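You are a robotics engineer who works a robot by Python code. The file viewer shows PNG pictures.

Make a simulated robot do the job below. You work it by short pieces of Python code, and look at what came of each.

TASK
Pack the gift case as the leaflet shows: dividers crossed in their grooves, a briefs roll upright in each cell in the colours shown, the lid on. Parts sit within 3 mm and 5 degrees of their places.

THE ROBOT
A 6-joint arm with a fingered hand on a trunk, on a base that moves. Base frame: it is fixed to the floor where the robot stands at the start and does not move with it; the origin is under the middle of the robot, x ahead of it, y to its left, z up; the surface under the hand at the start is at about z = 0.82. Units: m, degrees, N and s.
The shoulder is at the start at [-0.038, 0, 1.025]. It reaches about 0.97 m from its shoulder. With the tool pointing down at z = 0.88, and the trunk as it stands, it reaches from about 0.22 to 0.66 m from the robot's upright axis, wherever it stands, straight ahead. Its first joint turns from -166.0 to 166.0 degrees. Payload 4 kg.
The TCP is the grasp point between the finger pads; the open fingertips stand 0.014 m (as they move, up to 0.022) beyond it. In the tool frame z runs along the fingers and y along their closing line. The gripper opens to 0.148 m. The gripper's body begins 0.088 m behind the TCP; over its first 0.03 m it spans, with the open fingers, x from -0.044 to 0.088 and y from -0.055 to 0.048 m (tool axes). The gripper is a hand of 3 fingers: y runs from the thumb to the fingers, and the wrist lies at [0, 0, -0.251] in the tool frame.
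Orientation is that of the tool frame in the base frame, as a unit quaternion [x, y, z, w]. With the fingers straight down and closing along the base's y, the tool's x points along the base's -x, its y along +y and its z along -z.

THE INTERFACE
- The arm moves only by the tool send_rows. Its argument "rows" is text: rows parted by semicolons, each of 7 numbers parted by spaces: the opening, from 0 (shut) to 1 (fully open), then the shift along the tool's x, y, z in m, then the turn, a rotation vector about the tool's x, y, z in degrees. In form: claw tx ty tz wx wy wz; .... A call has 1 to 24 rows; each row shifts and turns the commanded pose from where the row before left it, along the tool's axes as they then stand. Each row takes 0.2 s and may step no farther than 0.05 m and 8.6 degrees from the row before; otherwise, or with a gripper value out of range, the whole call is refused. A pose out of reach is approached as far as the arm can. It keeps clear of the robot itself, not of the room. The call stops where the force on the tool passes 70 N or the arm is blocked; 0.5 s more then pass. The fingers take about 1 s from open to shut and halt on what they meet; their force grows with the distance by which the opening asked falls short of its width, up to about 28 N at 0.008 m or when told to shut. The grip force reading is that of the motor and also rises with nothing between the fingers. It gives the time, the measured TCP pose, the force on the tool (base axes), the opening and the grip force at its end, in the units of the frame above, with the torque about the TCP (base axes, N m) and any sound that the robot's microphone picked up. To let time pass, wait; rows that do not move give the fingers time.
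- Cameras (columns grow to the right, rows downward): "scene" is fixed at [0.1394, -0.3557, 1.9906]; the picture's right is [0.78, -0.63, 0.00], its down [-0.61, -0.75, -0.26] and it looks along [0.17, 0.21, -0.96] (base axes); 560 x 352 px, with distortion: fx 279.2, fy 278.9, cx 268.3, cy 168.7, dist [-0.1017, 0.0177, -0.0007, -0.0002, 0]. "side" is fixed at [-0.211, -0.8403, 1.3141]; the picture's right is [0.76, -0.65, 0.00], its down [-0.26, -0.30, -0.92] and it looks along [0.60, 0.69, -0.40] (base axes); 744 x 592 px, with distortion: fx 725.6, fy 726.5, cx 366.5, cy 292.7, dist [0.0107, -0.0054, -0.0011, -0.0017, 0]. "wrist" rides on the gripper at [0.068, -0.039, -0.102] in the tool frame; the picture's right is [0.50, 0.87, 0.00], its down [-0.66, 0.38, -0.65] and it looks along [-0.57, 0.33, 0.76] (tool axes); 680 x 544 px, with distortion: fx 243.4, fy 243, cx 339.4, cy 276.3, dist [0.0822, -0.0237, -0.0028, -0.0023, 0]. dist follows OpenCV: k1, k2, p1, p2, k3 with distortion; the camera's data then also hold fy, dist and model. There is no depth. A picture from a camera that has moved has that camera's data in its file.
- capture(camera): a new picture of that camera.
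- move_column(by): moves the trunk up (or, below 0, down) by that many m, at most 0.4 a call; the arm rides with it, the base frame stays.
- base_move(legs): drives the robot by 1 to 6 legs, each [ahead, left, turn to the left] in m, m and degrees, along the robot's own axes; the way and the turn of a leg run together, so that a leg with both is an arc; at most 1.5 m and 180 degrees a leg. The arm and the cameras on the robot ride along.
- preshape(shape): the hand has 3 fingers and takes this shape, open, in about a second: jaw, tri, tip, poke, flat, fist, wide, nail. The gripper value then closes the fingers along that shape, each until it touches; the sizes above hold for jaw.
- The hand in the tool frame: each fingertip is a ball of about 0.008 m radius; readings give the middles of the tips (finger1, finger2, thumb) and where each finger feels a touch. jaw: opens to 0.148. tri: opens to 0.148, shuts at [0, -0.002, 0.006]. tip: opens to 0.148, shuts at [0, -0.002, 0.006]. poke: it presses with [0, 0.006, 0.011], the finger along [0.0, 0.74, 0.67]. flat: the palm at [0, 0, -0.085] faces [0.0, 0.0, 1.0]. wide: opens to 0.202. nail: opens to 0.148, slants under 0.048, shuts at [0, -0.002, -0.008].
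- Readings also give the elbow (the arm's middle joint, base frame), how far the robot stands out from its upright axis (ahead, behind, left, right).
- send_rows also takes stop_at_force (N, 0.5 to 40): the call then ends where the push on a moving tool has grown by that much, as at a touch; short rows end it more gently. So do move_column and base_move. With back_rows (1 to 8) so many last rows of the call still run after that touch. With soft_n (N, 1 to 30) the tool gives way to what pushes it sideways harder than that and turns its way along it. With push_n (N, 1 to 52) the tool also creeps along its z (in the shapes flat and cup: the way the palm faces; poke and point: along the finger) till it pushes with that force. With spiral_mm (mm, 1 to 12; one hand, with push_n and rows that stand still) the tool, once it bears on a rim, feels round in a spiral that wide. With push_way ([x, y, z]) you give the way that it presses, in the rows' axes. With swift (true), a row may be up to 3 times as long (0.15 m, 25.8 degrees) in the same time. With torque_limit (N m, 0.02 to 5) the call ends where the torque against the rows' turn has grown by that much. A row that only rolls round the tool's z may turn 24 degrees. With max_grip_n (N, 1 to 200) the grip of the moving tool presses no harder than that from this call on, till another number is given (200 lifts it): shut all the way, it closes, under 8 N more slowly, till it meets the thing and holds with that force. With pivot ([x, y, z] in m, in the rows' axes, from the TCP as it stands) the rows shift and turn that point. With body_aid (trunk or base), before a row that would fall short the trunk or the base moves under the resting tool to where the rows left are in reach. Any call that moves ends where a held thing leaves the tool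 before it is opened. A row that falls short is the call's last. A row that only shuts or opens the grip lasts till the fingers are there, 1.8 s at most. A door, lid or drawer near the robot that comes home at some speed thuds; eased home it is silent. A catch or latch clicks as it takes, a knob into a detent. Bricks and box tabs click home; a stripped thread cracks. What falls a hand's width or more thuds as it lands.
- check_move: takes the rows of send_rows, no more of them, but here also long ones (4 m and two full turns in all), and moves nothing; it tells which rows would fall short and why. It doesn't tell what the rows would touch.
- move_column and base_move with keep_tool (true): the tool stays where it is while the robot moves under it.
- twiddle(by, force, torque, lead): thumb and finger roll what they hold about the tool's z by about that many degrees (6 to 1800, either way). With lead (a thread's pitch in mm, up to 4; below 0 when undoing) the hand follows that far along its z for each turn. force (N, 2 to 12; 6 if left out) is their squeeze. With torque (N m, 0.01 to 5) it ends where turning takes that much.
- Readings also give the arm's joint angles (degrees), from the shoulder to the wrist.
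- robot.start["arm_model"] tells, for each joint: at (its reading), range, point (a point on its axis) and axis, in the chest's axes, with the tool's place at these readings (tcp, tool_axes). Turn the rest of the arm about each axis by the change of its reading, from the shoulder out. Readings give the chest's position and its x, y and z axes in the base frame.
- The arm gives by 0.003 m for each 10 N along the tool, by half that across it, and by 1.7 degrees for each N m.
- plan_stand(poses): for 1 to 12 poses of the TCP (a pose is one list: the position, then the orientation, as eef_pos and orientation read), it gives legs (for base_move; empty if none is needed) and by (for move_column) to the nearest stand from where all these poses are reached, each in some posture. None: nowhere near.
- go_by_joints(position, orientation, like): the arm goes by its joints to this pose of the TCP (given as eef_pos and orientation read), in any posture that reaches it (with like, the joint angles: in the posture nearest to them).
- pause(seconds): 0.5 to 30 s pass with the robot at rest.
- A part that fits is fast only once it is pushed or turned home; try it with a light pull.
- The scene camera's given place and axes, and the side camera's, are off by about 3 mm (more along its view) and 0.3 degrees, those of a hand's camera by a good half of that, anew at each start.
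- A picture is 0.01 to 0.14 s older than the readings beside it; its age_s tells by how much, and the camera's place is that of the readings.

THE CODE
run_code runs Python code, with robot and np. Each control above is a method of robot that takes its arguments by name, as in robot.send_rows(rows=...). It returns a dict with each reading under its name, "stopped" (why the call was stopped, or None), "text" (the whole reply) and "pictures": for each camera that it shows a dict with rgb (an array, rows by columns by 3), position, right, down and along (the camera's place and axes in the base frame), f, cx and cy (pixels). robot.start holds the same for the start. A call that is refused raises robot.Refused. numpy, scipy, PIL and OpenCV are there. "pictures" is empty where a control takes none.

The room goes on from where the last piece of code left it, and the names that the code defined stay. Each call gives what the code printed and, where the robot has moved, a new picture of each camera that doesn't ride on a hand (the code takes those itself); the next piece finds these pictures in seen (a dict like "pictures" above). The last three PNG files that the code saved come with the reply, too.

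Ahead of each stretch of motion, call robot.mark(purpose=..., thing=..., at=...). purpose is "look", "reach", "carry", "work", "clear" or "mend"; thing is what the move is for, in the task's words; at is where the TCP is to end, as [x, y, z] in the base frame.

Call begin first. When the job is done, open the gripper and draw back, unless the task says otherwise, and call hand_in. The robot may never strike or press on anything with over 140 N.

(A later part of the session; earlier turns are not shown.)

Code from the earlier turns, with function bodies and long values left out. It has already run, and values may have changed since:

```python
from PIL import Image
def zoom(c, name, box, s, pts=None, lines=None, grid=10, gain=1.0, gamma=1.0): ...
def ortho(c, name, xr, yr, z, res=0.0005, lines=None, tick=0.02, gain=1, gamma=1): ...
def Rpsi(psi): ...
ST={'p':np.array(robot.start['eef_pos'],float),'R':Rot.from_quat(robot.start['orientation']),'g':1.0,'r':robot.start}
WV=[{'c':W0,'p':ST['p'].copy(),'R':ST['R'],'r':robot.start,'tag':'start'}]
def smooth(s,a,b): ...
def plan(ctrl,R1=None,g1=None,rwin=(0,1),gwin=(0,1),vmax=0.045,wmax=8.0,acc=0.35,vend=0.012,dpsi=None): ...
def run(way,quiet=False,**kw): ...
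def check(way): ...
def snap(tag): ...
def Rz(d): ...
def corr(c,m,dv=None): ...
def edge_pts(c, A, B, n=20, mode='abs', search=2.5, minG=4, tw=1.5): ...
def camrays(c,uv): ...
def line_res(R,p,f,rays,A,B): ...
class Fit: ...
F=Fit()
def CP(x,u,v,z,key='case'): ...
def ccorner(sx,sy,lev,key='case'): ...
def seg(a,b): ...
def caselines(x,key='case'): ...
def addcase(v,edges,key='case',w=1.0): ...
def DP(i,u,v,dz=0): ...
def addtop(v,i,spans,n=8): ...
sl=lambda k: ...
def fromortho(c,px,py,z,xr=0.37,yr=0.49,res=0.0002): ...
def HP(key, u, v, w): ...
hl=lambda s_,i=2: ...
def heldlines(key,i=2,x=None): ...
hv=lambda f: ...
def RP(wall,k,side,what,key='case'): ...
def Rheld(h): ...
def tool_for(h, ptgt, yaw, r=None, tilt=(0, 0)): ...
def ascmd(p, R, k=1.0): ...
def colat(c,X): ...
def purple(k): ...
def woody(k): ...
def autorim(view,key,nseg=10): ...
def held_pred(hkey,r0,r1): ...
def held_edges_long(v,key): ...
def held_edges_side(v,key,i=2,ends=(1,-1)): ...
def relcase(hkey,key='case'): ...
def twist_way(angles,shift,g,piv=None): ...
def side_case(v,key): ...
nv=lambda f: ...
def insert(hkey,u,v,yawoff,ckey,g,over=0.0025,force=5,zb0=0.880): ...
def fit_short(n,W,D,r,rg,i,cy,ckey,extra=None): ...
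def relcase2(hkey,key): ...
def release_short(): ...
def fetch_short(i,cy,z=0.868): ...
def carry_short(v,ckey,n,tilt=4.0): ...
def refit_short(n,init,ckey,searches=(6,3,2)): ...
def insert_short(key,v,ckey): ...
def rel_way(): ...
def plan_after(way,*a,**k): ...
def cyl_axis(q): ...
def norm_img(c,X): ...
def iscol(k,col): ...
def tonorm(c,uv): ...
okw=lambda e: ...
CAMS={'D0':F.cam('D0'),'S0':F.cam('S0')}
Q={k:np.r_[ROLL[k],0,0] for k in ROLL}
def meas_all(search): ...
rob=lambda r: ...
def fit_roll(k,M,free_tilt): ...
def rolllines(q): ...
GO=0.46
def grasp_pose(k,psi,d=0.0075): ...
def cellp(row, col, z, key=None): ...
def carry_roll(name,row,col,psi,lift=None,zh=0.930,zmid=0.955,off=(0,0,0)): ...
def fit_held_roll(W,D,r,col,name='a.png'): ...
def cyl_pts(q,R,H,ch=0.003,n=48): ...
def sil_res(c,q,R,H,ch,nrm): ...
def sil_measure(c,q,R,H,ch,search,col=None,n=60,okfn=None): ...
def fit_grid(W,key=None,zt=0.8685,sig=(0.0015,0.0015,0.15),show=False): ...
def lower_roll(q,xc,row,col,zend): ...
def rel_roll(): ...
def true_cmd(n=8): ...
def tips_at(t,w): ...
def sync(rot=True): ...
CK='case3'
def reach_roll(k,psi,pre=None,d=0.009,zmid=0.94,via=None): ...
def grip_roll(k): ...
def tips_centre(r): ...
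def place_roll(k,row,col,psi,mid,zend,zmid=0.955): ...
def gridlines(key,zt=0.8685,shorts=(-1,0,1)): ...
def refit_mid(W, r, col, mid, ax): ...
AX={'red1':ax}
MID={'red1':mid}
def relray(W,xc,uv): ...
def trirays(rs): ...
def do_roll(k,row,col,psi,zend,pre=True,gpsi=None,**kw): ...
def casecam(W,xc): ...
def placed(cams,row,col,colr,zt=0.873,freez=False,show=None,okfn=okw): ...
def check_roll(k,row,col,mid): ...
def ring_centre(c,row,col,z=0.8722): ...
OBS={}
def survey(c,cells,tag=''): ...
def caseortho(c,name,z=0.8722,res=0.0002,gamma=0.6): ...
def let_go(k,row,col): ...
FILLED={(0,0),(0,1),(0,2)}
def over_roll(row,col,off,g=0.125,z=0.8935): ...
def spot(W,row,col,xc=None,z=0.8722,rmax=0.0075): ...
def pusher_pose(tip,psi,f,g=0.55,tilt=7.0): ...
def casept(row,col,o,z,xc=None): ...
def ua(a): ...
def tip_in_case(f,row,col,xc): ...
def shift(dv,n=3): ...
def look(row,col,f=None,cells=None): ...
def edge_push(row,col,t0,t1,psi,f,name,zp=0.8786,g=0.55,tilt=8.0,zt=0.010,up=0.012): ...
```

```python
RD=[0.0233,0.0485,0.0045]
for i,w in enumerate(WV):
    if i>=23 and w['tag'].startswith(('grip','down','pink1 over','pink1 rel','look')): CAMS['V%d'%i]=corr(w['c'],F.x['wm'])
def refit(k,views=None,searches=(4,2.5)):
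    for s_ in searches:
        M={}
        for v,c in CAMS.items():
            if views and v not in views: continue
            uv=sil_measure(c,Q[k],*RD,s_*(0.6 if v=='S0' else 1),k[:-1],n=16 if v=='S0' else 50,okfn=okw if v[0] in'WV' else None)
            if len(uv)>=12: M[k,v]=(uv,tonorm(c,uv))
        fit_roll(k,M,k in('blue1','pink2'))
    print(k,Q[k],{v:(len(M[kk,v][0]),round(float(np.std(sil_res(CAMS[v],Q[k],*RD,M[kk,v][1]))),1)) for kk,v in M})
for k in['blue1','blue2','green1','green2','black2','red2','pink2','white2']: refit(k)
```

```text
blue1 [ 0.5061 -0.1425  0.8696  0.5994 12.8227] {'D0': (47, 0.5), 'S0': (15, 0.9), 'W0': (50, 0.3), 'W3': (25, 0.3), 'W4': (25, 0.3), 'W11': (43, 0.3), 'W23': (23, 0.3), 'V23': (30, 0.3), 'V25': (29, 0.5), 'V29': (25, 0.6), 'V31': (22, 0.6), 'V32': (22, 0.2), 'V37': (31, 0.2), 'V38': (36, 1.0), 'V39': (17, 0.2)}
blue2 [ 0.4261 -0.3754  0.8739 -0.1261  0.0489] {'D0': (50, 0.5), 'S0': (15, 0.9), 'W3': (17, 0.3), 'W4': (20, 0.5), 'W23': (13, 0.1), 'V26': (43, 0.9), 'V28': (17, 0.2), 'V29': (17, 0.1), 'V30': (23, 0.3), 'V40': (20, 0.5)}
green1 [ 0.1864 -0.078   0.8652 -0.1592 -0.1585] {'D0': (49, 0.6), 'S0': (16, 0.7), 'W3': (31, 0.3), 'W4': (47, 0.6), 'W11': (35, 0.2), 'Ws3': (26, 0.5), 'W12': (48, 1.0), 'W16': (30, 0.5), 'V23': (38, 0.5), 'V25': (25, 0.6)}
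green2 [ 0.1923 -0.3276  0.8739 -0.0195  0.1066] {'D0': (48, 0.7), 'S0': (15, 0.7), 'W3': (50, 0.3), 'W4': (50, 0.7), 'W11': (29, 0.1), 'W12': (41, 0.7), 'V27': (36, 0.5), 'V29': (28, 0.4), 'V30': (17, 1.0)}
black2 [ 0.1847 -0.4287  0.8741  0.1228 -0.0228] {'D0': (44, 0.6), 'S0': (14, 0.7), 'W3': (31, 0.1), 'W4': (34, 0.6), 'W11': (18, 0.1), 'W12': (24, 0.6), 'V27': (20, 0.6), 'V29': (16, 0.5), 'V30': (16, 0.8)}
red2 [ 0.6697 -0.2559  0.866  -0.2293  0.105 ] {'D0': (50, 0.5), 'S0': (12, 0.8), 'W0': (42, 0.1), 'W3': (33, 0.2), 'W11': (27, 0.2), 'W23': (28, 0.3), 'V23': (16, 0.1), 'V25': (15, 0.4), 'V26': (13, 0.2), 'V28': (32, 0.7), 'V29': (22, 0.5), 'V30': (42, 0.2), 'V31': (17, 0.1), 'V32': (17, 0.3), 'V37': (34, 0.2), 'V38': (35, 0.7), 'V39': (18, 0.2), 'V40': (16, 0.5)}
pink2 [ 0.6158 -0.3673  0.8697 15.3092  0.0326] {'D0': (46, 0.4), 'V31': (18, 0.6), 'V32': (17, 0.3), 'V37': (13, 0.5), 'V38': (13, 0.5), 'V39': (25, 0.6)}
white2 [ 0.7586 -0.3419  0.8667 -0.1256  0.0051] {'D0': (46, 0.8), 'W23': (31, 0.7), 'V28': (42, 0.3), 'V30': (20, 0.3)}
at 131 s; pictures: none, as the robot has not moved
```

```python
KICK=np.array([0.0014,0.0014,0])
def up_rows(h=0.02,g=None):
    p=ST['p'].copy();g=ST['g'] if g is None else g
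    return [(p+[0,0,h*0.25],ST['R'],g),(p+[0,0,h],ST['R'],g)]
def do_roll(k,row,col,psi,zend,pre=None,gpsi=None,d=0.008,**kw):
    reach_roll(k,psi if gpsi is None else gpsi,pre=pre,d=d,**kw)
    MID[k],AX[k]=grip_roll(k);print('tips centre',tips_centre(ST['r'])*1000)
    assert np.hypot(*MID[k][:2])<0.005 and np.hypot(*AX[k][:2])<0.07
    return place_roll(k,row,col,psi,MID[k]*[0.7,0.7,1]+KICK,zend)
r,e=do_roll('blue1',1,0,-120,0.8895,pre=up_rows(0.022))
survey(casecam(WV[-1]['c'],WV[-1]['xc']),sorted(FILLED))
```

```text
15 rows: every row is in reach
t 134.5 pos [0.5069, -0.1428, 0.8696] psi -120.58 tilt [ -0.88 -12.6 ] F [-0.1, 0.4, -0.5] T [0.01, -0.02, 0.04] w 0.068 ff 0.0 stop None
   cmd [ 0.5061 -0.143   0.8671] tips [[0.0359, 0.0207, 0.0061], [-0.0364, 0.021, 0.0068], [0.0001, -0.0415, 0.0058]] q [9.5, 27.3, 0.0, 90.2, -14.0, 51.5, 29.4]
    joints allow a turn about the tool's z of [140.0, -200.0]
t 136.0 pos [0.5069, -0.1428, 0.8695] psi -120.59 tilt [ -0.72 -12.64] F [0.1, -0.2, -0.3] T [-0.02, 0.03, 0.02] w 0.0432 ff 7.9 stop None
   cmd [ 0.5061 -0.143   0.8671] tips [[0.0245, 0.0152, 0.0062], [-0.0263, 0.0143, 0.0064], [0.0012, -0.0287, 0.0061]] q [9.5, 27.3, 0.0, 90.2, -14.0, 51.4, 29.4]
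    mean force [0.06, 0.2, 0.14]
    touch [[0.0197, 0.0106, 0.0066], [-0.0207, 0.0123, 0.0056], [0.0012, -0.0236, 0.0061]]
    joints allow a turn about the tool's z of [140.0, -200.0]
held roll [ 0.5071 -0.1434  0.8696  0.2627 12.2969] in tool [-0.0004  0.0004  0.    ] [(58, 0.37), (57, 0.28)]
mid in tool [-0.0001  0.0005  0.0243] lean in tool [-0.6218 -0.1783]
tips centre [-0.646  0.413]
16 rows: every row is in reach
t 139.6 pos [0.3324, 0.1004, 0.8896] psi -119.23 tilt [-0.2  -0.12] F [-0.7, 0.3, 0.6] T [0.02, -0.02, 0.0] w 0.0426 ff 8.3 stop None
   cmd [0.3318 0.1002 0.8895] tips [[0.0243, 0.0136, 0.0059], [-0.0254, 0.0141, 0.0054], [0.0012, -0.0287, 0.0061]] q [-16.3, 4.0, 0.0, 125.1, -4.7, 40.8, 48.8]
    touch [[0.0209, 0.0105, 0.0056], [-0.0198, 0.0109, 0.0052], [0.0007, -0.0233, 0.0062]]
    joints allow a turn about the tool's z of [120.0, -220.0]
grid [0.3343 0.0166 0.677 ] d [-0.0008  0.0012 -0.123 ] n 20 res 0.12
roll - cell (mm) [ 1.1801 -1.0469] tips centre [-0.6914 -0.2096]
 (0, 0) [1.5 1.6] score 0.30 slope [ 0.5  -0.64]
 (0, 1) [-0.1  1.5] score 0.44 slope [ 0.49 -1.12]
 (0, 2) [-3.8 -0. ] score 0.28 slope [ 0.46 -1.61]
at 140 s; pictures: scene, side, g.png, a.png
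```

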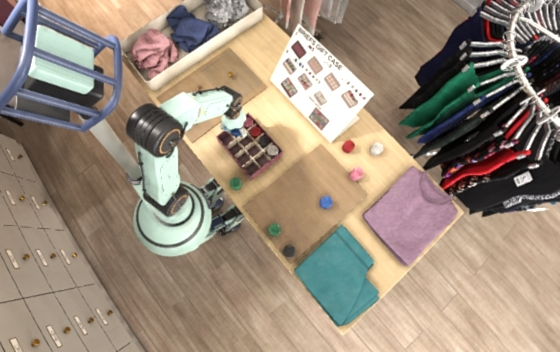

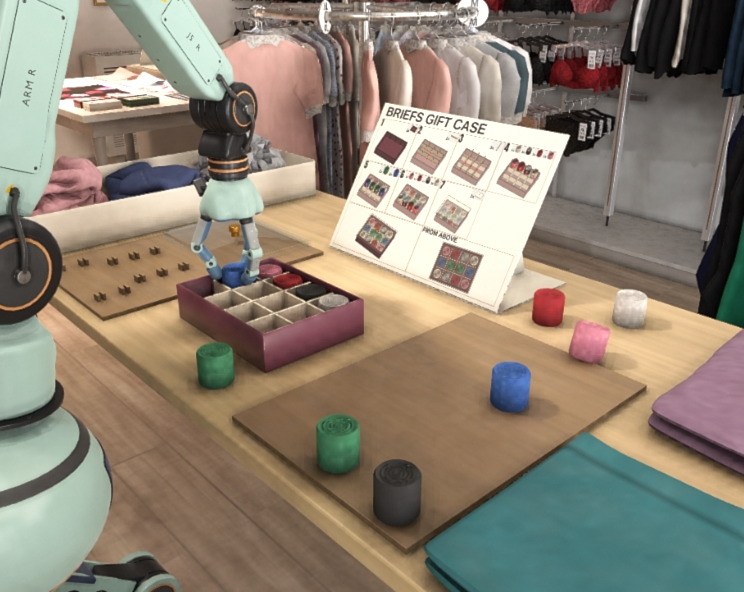

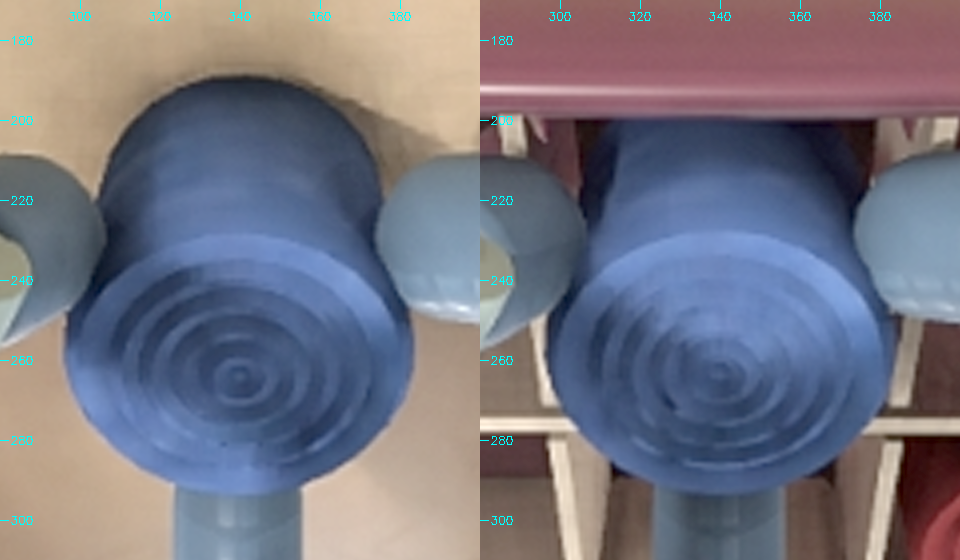

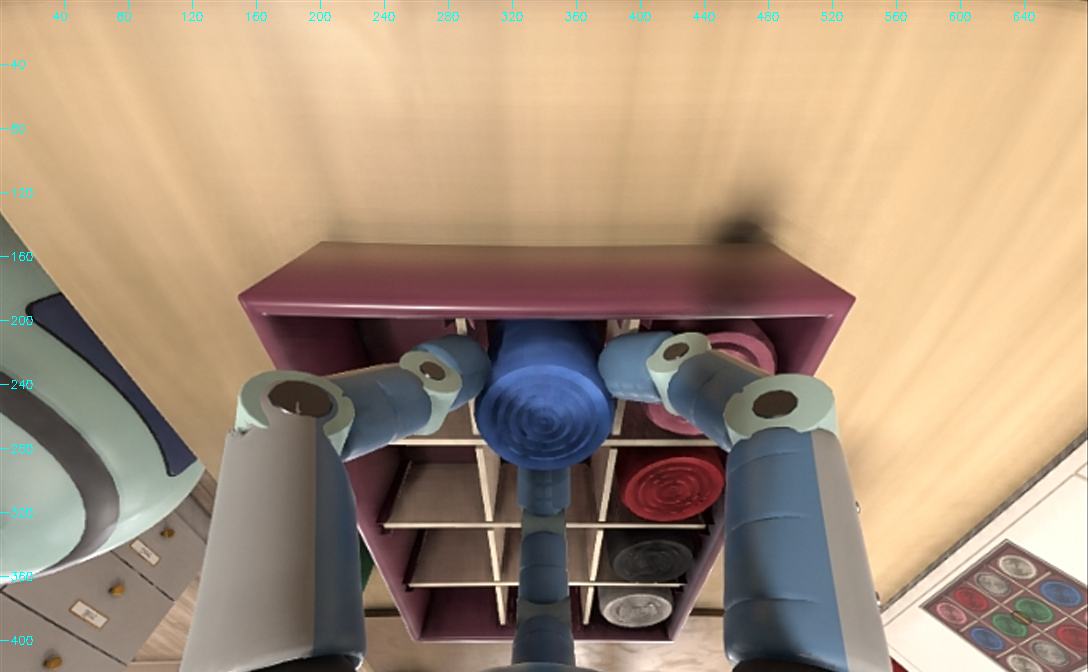

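```python
def survey(c,cells,tag='',minscore=0.38):
    out={}
    for rc in cells:
        X=np.array([(1-rc[0])*0.0567,(1.5-rc[1])*0.0567,0.8722]);v=X-c['position']
        if v@c['along']/np.linalg.norm(v)<0.6: continue
        o,s_=ring_centre(c,*rc)
        if s_>minscore:
            d=np.r_[X[:2]+o,X[2]]-c['position'];out[rc]=o;OBS.setdefault(rc,[]).append((ST['r']['clock'],o,s_,d[:2]/-d[2]))
            print(tag,rc,np.round(o*1000,1),'|%.1f|'%(1000*np.hypot(*o)),'score %.2f'%s_,'slope',np.round(d[:2]/-d[2],2))
    return out
OBS={}
def let_go(k,row,col):
    robot.mark(purpose='clear',thing=k[:-1]+' roll',at=list(ST['p']+[0,0,0.016]))
    p=ST['p'].copy();R=ST['R']
    r=run([(p+[0,0,0.001],R,0.39),(p+[0,0,0.006],R,0.44),(p+[0,0,0.016],R,0.5)],quiet=True)
    FILLED.add((row,col))
    W=snap('free '+k);xc=fit_grid(W);WV[-1]['xc']=xc;c=casecam(W,xc)
    caseortho(c,'a.png',res=0.00025);return survey(c,sorted(FILLED),'free',0.3)
o=let_go('blue1',1,0)
```

```text
grid [0.3355 0.0152 0.7075] d [ 0.0004 -0.0002 -0.0925] n 16 res 0.20
free (0, 0) [ 1.3 -1.1] |1.7| score 0.34 slope [ 0.43 -0.6 ]
free (0, 1) [0.3 1.7] |1.7| score 0.45 slope [ 0.42 -1.  ]
free (0, 3) [-3.1  3.7] |4.8| score 0.30 slope [ 0.4  -1.83]
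free (1, 0) [-0.5  4. ] |4.0| score 0.33 slope [-0.   -0.56]
at 141 s; pictures: scene, side, a.png
```

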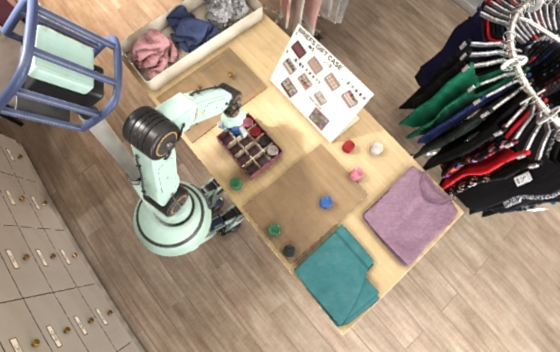

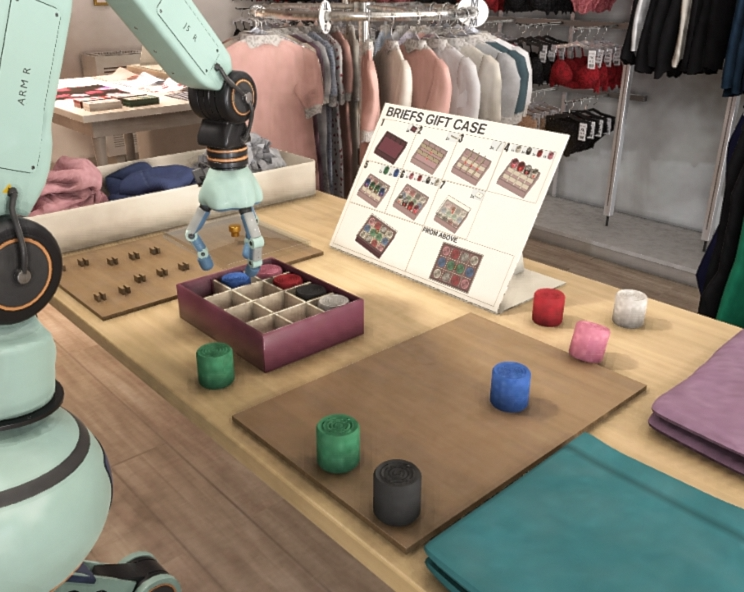

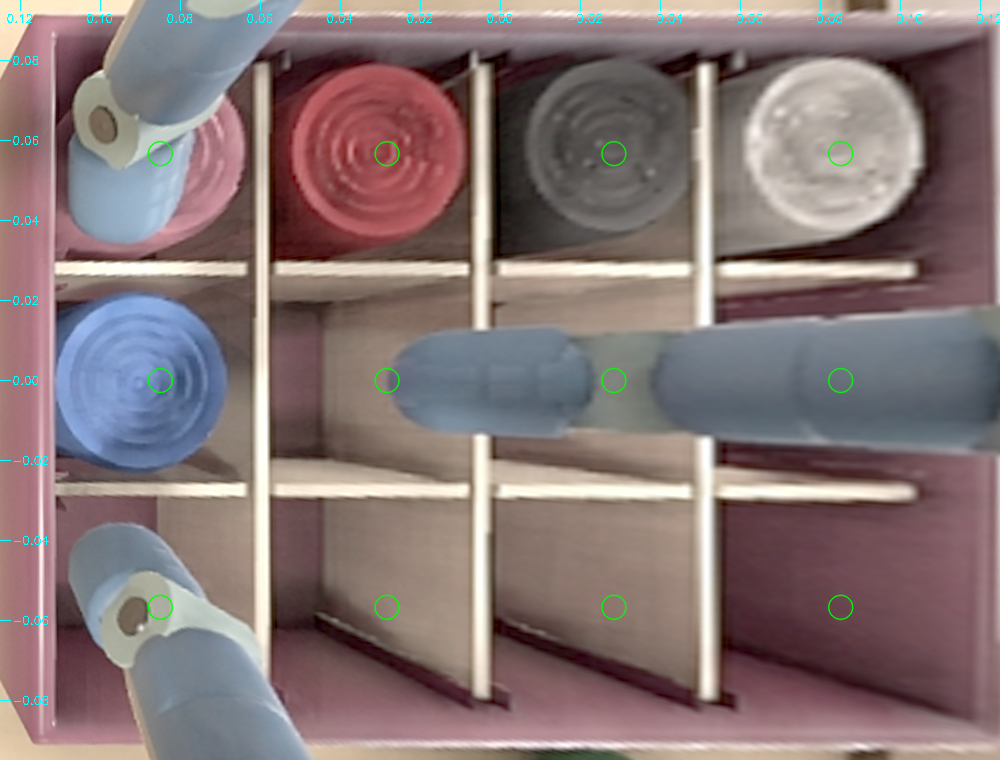

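```python
F.x['case3']=np.array([0.335,0.0157,0.73])
r=edge_push(1,0,(0.0262,0.0150),(0.0195,0.0125),-150,0,'blue',tilt=10,up=0.0);look(1,0,0);
```

```text
16 rows: every row is in reach
t 144.3 pos [0.3063, 0.1138, 0.894] psi -149.47 tilt [-10.05   0.01] F [0.2, 0.3, 1.1] T [0.0, -0.01, -0.02] w 0.0807 ff 0.0 stop None
   cmd [0.3063 0.1135 0.893 ] tips [[0.042, 0.0252, 0.0062], [-0.0421, 0.0243, 0.0047], [0.0008, -0.0477, 0.0058]] q [-17.5, 6.6, 0.0, 121.1, -0.3, 51.5, 77.5]
    touch [[0.0375, 0.0244, 0.0115], None, None]
    joints allow a turn about the tool's z of [90.0, -250.0]
grid [0.3343 0.0172 0.685 ] d [-0.0007  0.0015 -0.045 ] n 8 res 0.08
tip [0.0203 0.0106 0.8793]
 (0, 0) [ 0.7 -0.7] |1.0| score 0.56 slope [ 0.23 -0.72]
at 144 s; pictures: scene, side, a.png
```

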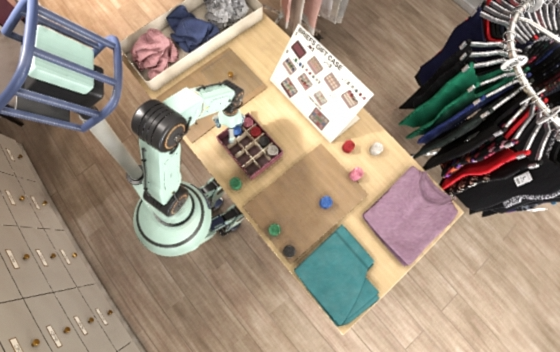

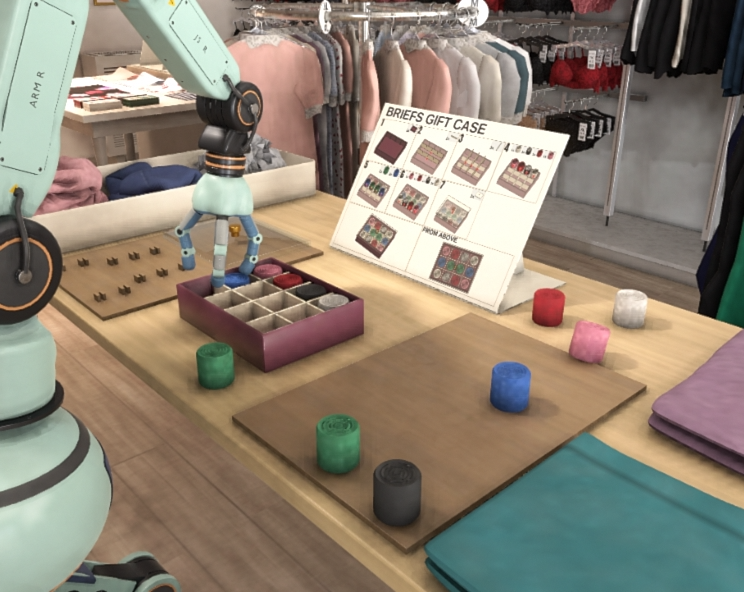

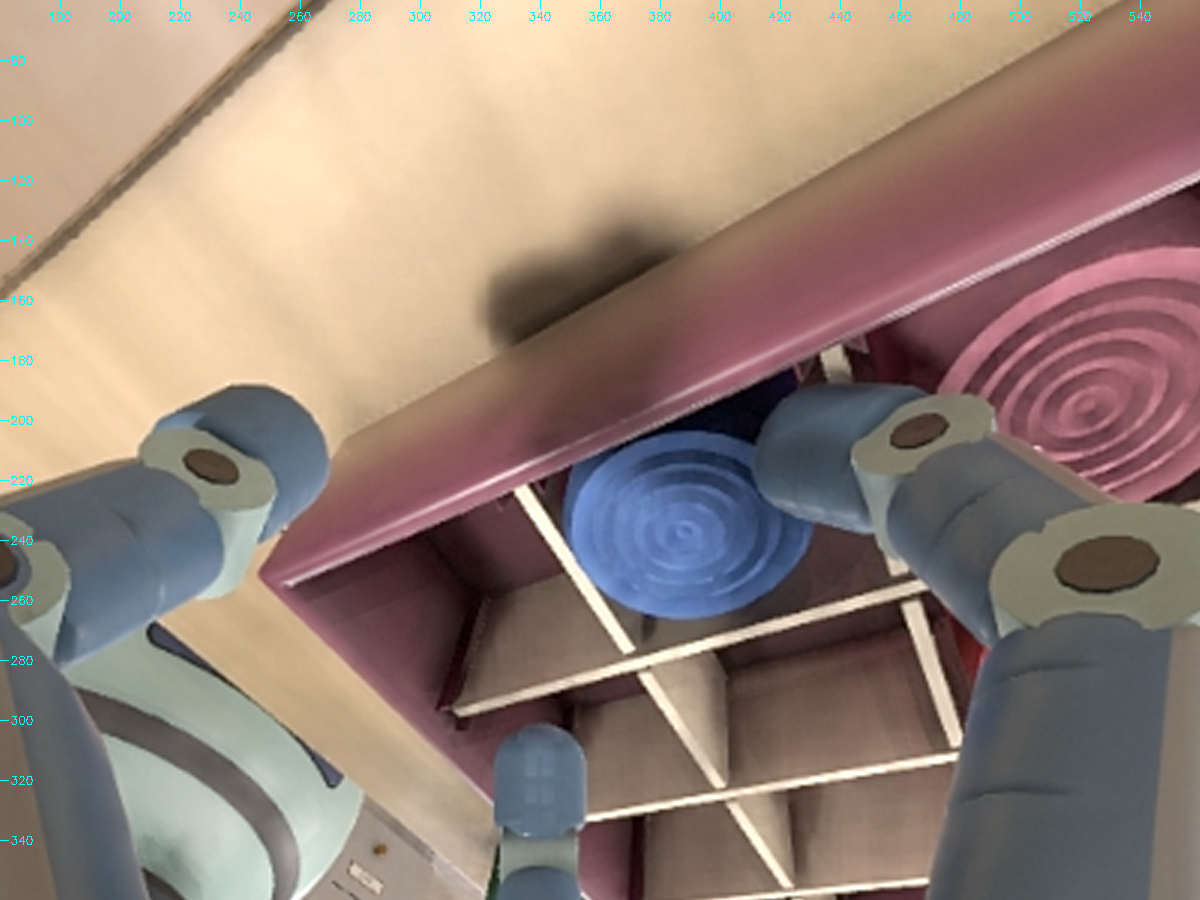

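```python
W=WV[-1]['c'];xc=fit_grid(W);c=casecam(W,xc)
print(ring_centre(c,1,0));spot(W,1,0,xc)
zoom(W,'a.png',(290,160,490,320),5,grid=20,gamma=0.7)
caseortho(c,'b.png',res=0.00025)
```

```text
grid [0.3343 0.0172 0.685 ] d [-0.0007  0.0015 -0.045 ] n 8 res 0.08
(array([-0.0041,  0.0026]), np.float32(0.33469456))
ring centre [-2.4  3.9] score 0.54 px [388.9927 236.5405]
at 144 s; pictures: a.png, b.png
```

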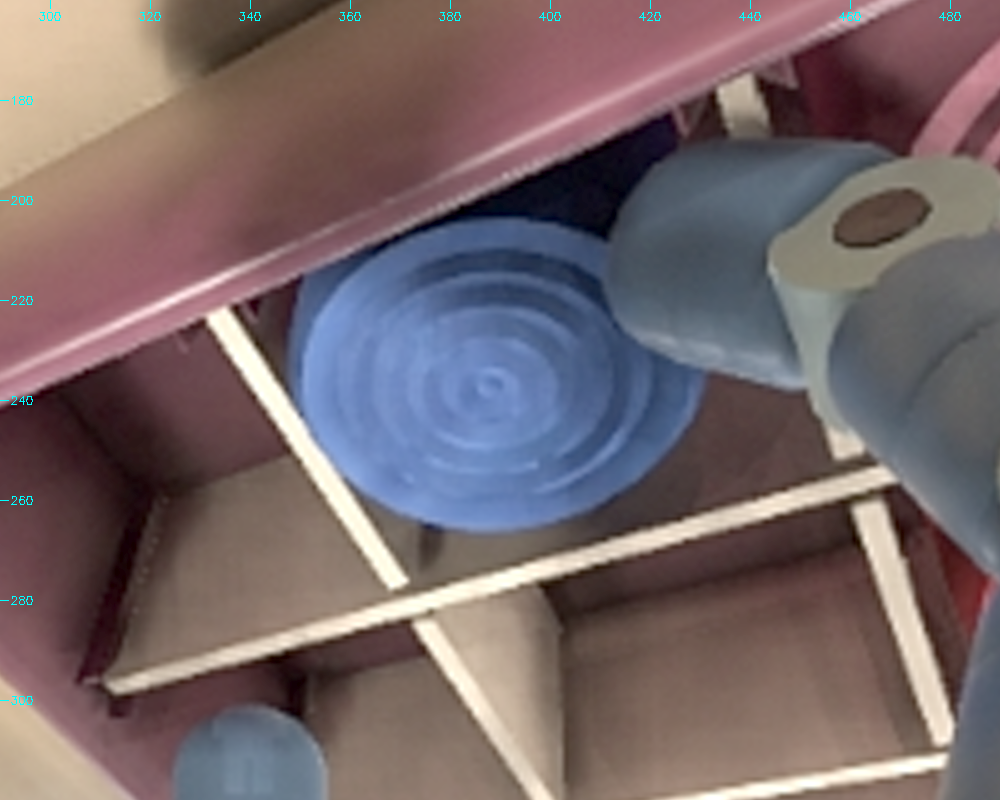

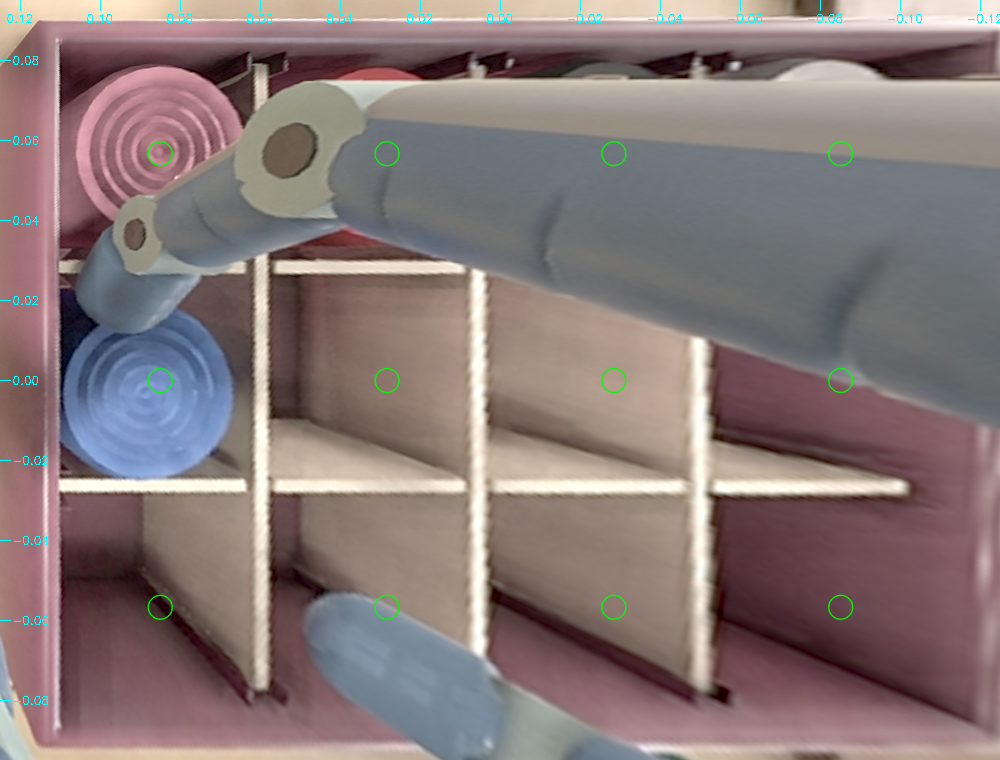

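```python
KICK=np.zeros(3)
r=edge_push(1,0,(-0.0290,0.0158),(-0.0212,0.0138),-150,0,'blue',tilt=10)
c=look(1,0,0)
print(ring_centre(c,1,0))
caseortho(c,'b.png',res=0.00025)
```

```text
13 rows: every row is in reach
t 147.4 pos [0.2658, 0.1138, 0.8925] psi -149.47 tilt [-10.05   0.01] F [-0.6, 0.8, 1.4] T [0.0, -0.08, 0.02] w 0.0807 ff 0.0 stop None
   cmd [0.2656 0.1143 0.893 ] tips [[0.0421, 0.0247, 0.0057], [-0.0421, 0.0243, 0.0047], [0.0008, -0.0477, 0.0058]] q [-19.6, 2.1, 0.0, 128.1, -0.3, 49.0, 79.6]
    touch [[0.0442, 0.032, 0.0111], None, None]
    joints allow a turn about the tool's z of [90.0, -250.0]
grid [0.3348 0.0132 0.6917] d [-0.0002 -0.0025 -0.0383] n 11 res 0.10
tip [-0.0208  0.0156  0.8783]
 (0, 2) [1.9 0.7] |2.0| score 0.38 slope [ 0.59 -1.71]
(array([-0.0038,  0.0042]), np.float32(0.19430788))
at 147 s; pictures: scene, side, a.png, b.png
```

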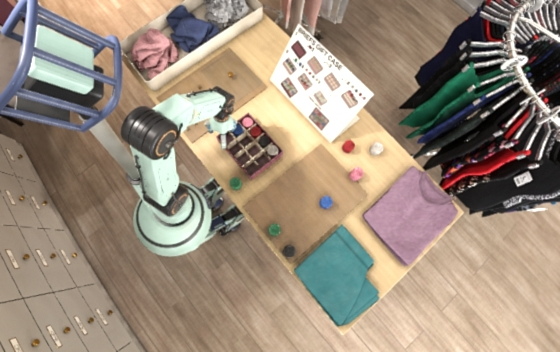

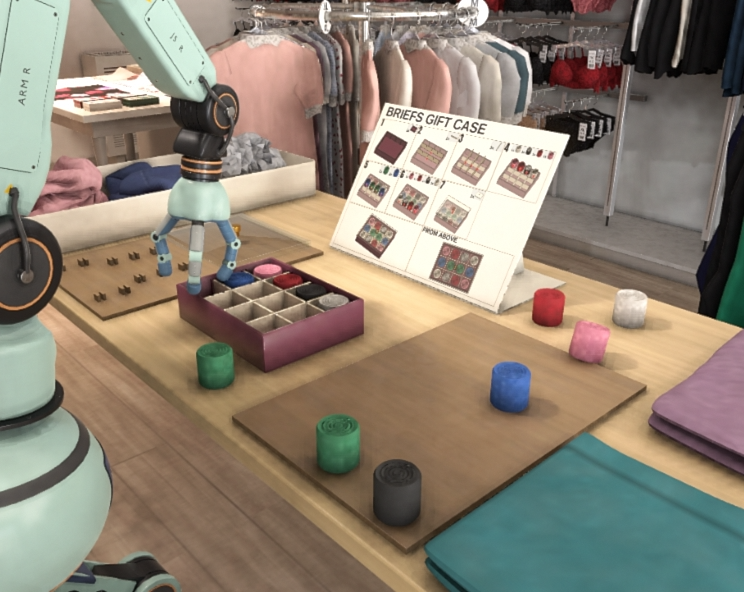

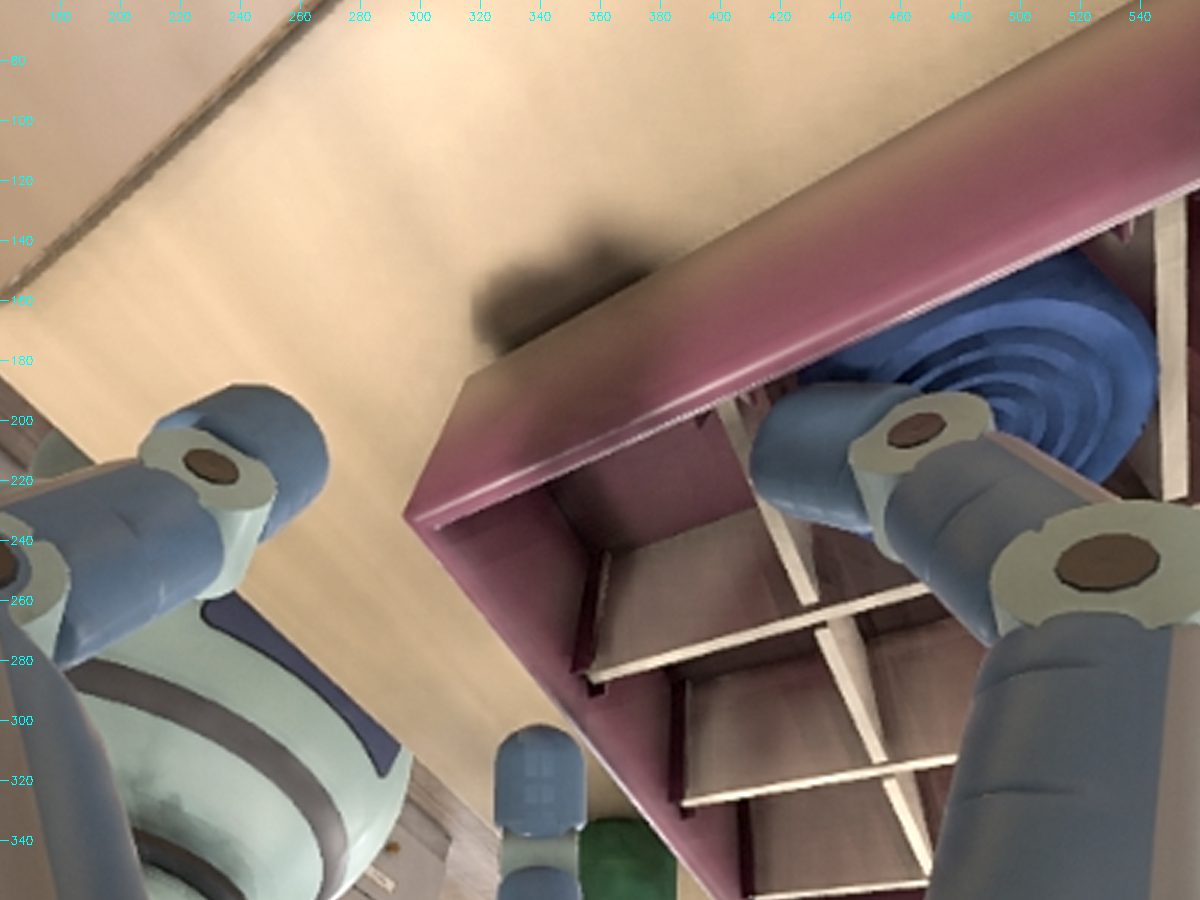

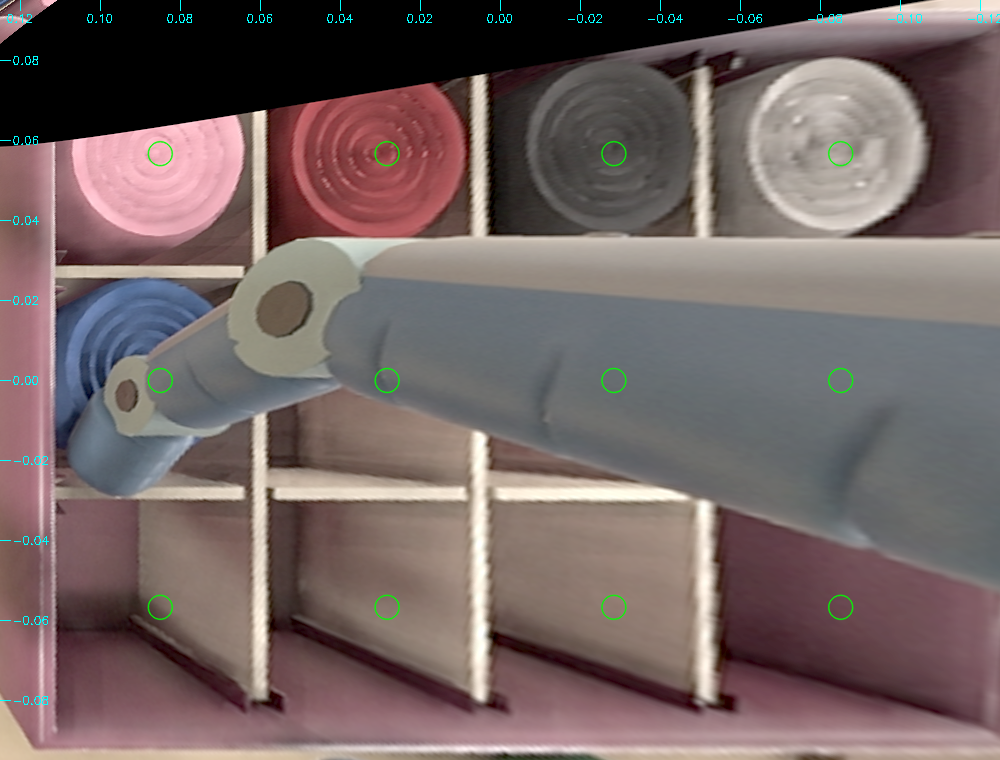

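```python
W=WV[-1]['c'];xc=fit_grid(W);c=casecam(W,xc)
L=[[np.array([0+0.003*np.cos(t),1.5*0.0567+0.003*np.sin(t),0]) for t in np.linspace(0,6.284,24)],[np.array([0+0.0215*np.cos(t),1.5*0.0567+0.0215*np.sin(t),0]) for t in np.linspace(0,6.284,48)]]
ortho(c,'a.png',(-0.04,0.04),(0.045,0.125),0.8722,res=0.0001,lines=L,tick=0.01,gamma=0.6)
zoom(seen['side'],'b.png',(170,240,330,340),7,grid=20,gamma=0.7)
W0_=WV[-2]['c'];xc0=fit_grid(W0_);c0=casecam(W0_,xc0)
print([w['tag'] for w in WV[-5:]])
W1_=WV[-3]['c'];xc1=fit_grid(W1_);c1=casecam(W1_,xc1)
a=ortho(c0,None,(-0.04,0.04),(0.045,0.125),0.8722,res=0.00015,lines=L,tick=0.01,gamma=0.6)
b=ortho(c1,None,(-0.04,0.04),(0.045,0.125),0.8722,res=0.00015,lines=L,tick=0.01,gamma=0.6)
Image.fromarray(np.hstack([b,a])).save('g.png')
```

```text
grid [0.3348 0.0132 0.6917] d [-0.0002 -0.0025 -0.0383] n 11 res 0.10
grid [0.3343 0.0172 0.685 ] d [-0.0007  0.0015 -0.045 ] n 8 res 0.08
['grip blue1', 'down blue1', 'free blue1', 'look', 'look']
grid [0.3356 0.0153 0.6702] d [ 0.0006 -0.0004 -0.0598] n 16 res 0.20
at 147 s; pictures: a.png, b.png, g.png
```

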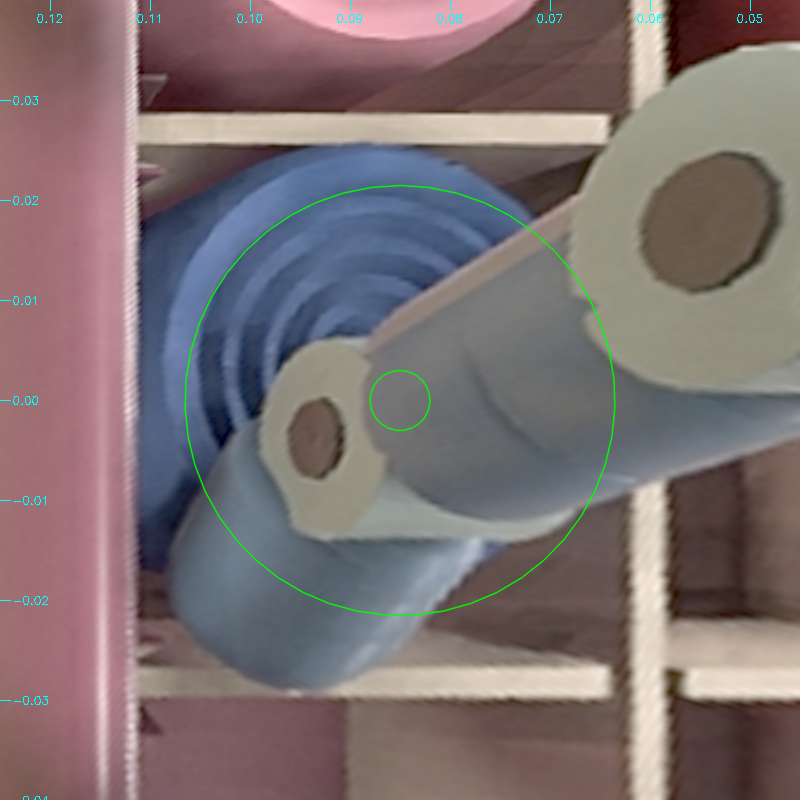

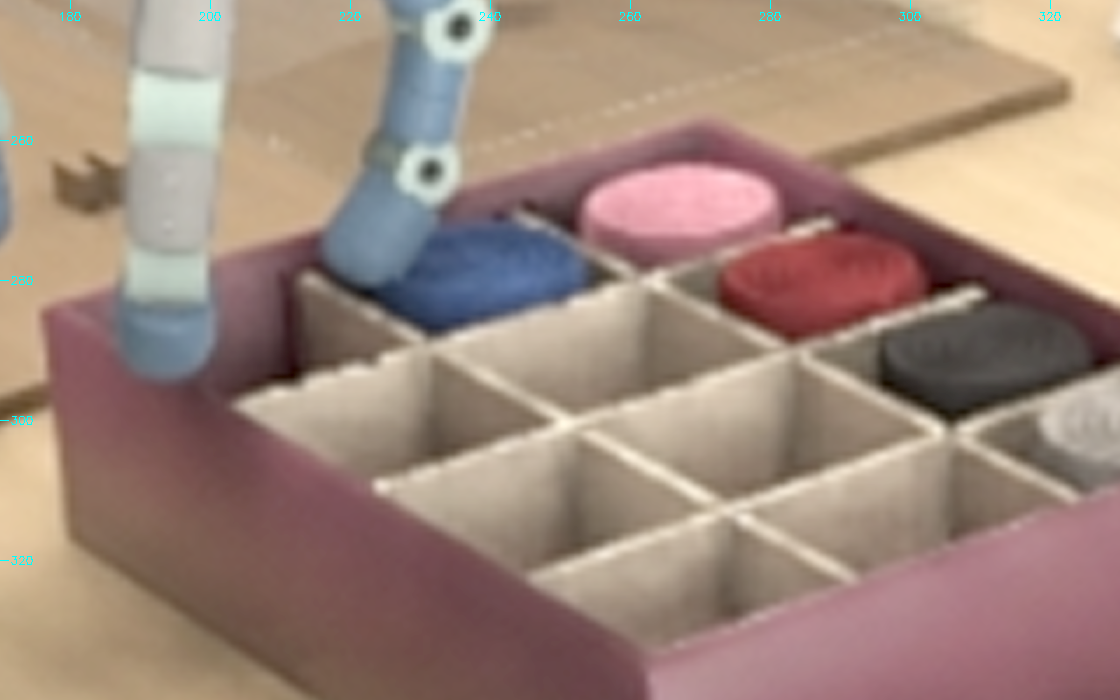

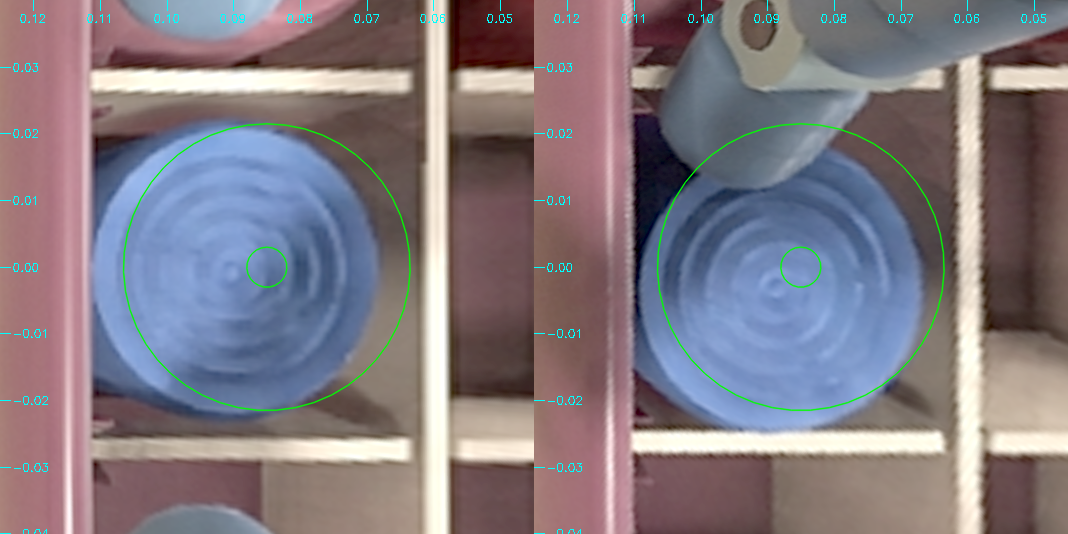

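```python
D=seen['side'];d=corr(D,F.x['dm'])
circ=lambda rc,z,r_,o=(0,0):[CP(F.x,(1-rc[0])*0.0567+o[0]+r_*np.cos(t),(1.5-rc[1])*0.0567+o[1]+r_*np.sin(t),z,CK) for t in np.linspace(0,6.284,40)]
Ls=[circ(rc,0.8722,0.0215) for rc in sorted(FILLED)]+gridlines(CK)
a=zoom(d,None,(205,255,355,320),8,grid=20,gamma=0.7,lines=Ls);b=zoom(d,None,(205,255,355,320),8,grid=20,gamma=0.7)
Image.fromarray(np.vstack([a,b])).save('b.png')
print({k:np.round(v,4) for k,v in Q.items()})
print(RD)
for rc,v in OBS.items():
    print(rc)
    for t,o,s,sl in v: print('  ',t,np.round(o*1000,1),round(float(s),2),np.round(sl,2))
```

```text
{'green1': array([ 0.1864, -0.078 ,  0.8652, -0.1592, -0.1585]), 'pink1': array([ 0.3132, -0.1815,  0.8744,  0.0611, -0.0528]), 'red1': array([ 0.5685, -0.0602,  0.8658, -0.021 ,  0.0158]), 'blue1': array([ 0.5061, -0.1425,  0.8696,  0.5994, 12.8227]), 'black1': array([ 0.4026, -0.3003,  0.8745,  0.0865,  0.1211]), 'blue2': array([ 0.4261, -0.3754,  0.8739, -0.1261,  0.0489]), 'white1': array([ 0.2868, -0.3428,  0.8744,  0.1448, -0.0432]), 'green2': array([ 0.1923, -0.3276,  0.8739, -0.0195,  0.1066]), 'black2': array([ 0.1847, -0.4287,  0.8741,  0.1228, -0.0228]), 'red2': array([ 0.6697, -0.2559,  0.866 , -0.2293,  0.105 ]), 'pink2': array([ 0.6158, -0.3673,  0.8697, 15.3092,  0.0326]), 'white2': array([ 0.7586, -0.3419,  0.8667, -0.1256,  0.0051])}
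[0.0233, 0.0485, 0.0045]
(0, 0)
   140.7 [ 1.3 -1.1] 0.34 [ 0.43 -0.6 ]
   144.3 [ 0.7 -0.7] 0.56 [ 0.23 -0.72]
(0, 1)
   140.7 [0.3 1.7] 0.45 [ 0.42 -1.  ]
(0, 3)
   140.7 [-3.1  3.7] 0.3 [ 0.4  -1.83]
(1, 0)
   140.7 [-0.5  4. ] 0.33 [-0.   -0.56]
(0, 2)
   147.4 [1.9 0.7] 0.38 [ 0.59 -1.71]
at 147 s; pictures: b.png
```

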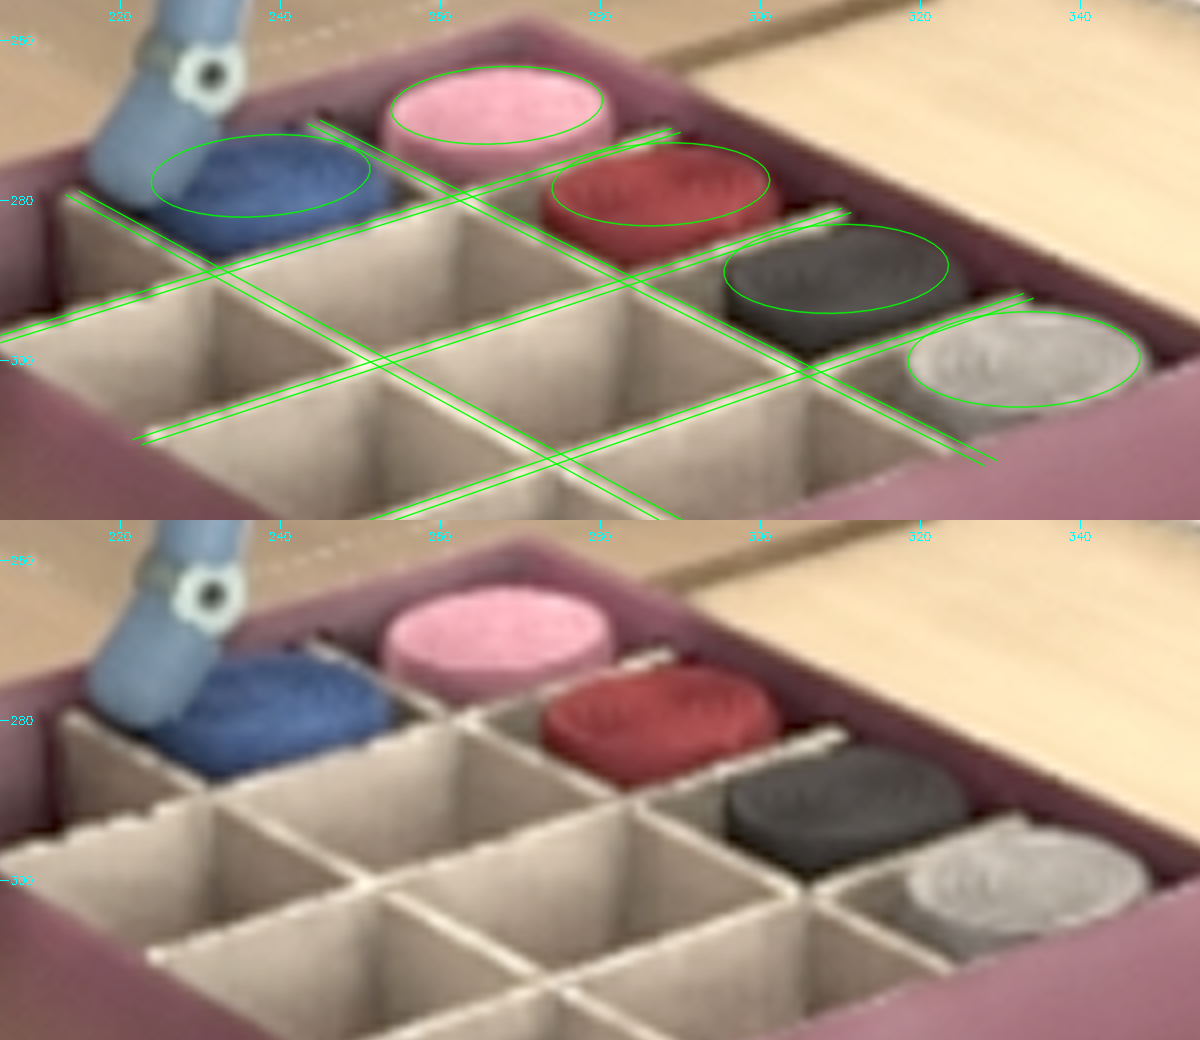

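```python
def place_roll(k,row,col,psi,mid,zend,zmid=0.958,zin=0.937):
    R=Rpsi(psi+F.x[CK][2]);o=R.apply([mid[0],mid[1],0]);tg=cellp(row,col,zin)-o;p=ST['p'].copy();a=-ST['R'].apply([0,0,1])
    robot.mark(purpose='carry',thing=k[:-1]+' roll',at=[tg[0],tg[1],zend])
    way=plan([p+a*0.03,[p[0]+a[0]*0.04,p[1]+a[1]*0.04,zmid],[tg[0],tg[1],zmid+0.008],tg],R,0.0,rwin=(0.1,0.85),vmax=0.045,acc=0.3,vend=0.03)
    way+=[(np.r_[tg[:2],zin+(zend-zin)*s],R,0.0) for s in(0.2,0.45,0.68,0.86,0.96,1.0)]
    assert check(way)
    r=run(way);return r,check_roll(k,row,col,mid)
print(GO)
refit('green2')
k='green2'
reach_roll(k,-120,pre=up_rows(0.022),d=0.0048)
W=snap('at '+k);zoom(W,'a.png',(200,120,480,380),3.5,grid=20,gamma=0.8,lines=[[np.array(x) for x in L] for L in rolllines(Q[k])])
```

```text
0.46
green2 [ 0.1923 -0.3275  0.8739 -0.0381  0.0558] {'D0': (48, 0.6), 'S0': (15, 0.7), 'W3': (50, 0.3), 'W4': (50, 0.7), 'W11': (29, 0.1), 'W12': (41, 0.7), 'V27': (36, 0.5), 'V29': (28, 0.4), 'V30': (17, 0.7)}
17 rows: every row is in reach
t 151.1 pos [0.192, -0.3284, 0.8741] psi -119.64 tilt [-0.06  0.1 ] F [0.5, 0.2, 0.1] T [0.04, 0.0, 0.0] w 0.0683 ff 0.0 stop None
   cmd [ 0.1923 -0.3275  0.8746] tips [[0.0358, 0.0211, 0.0059], [-0.0373, 0.02, 0.0059], [-0.0004, -0.0417, 0.006]] q [57.6, 12.2, 0.0, 122.5, 14.1, 40.5, -38.2]
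    joints allow a turn about the tool's z of [210.0, -130.0]
at 151 s; pictures: scene, side, a.png
```

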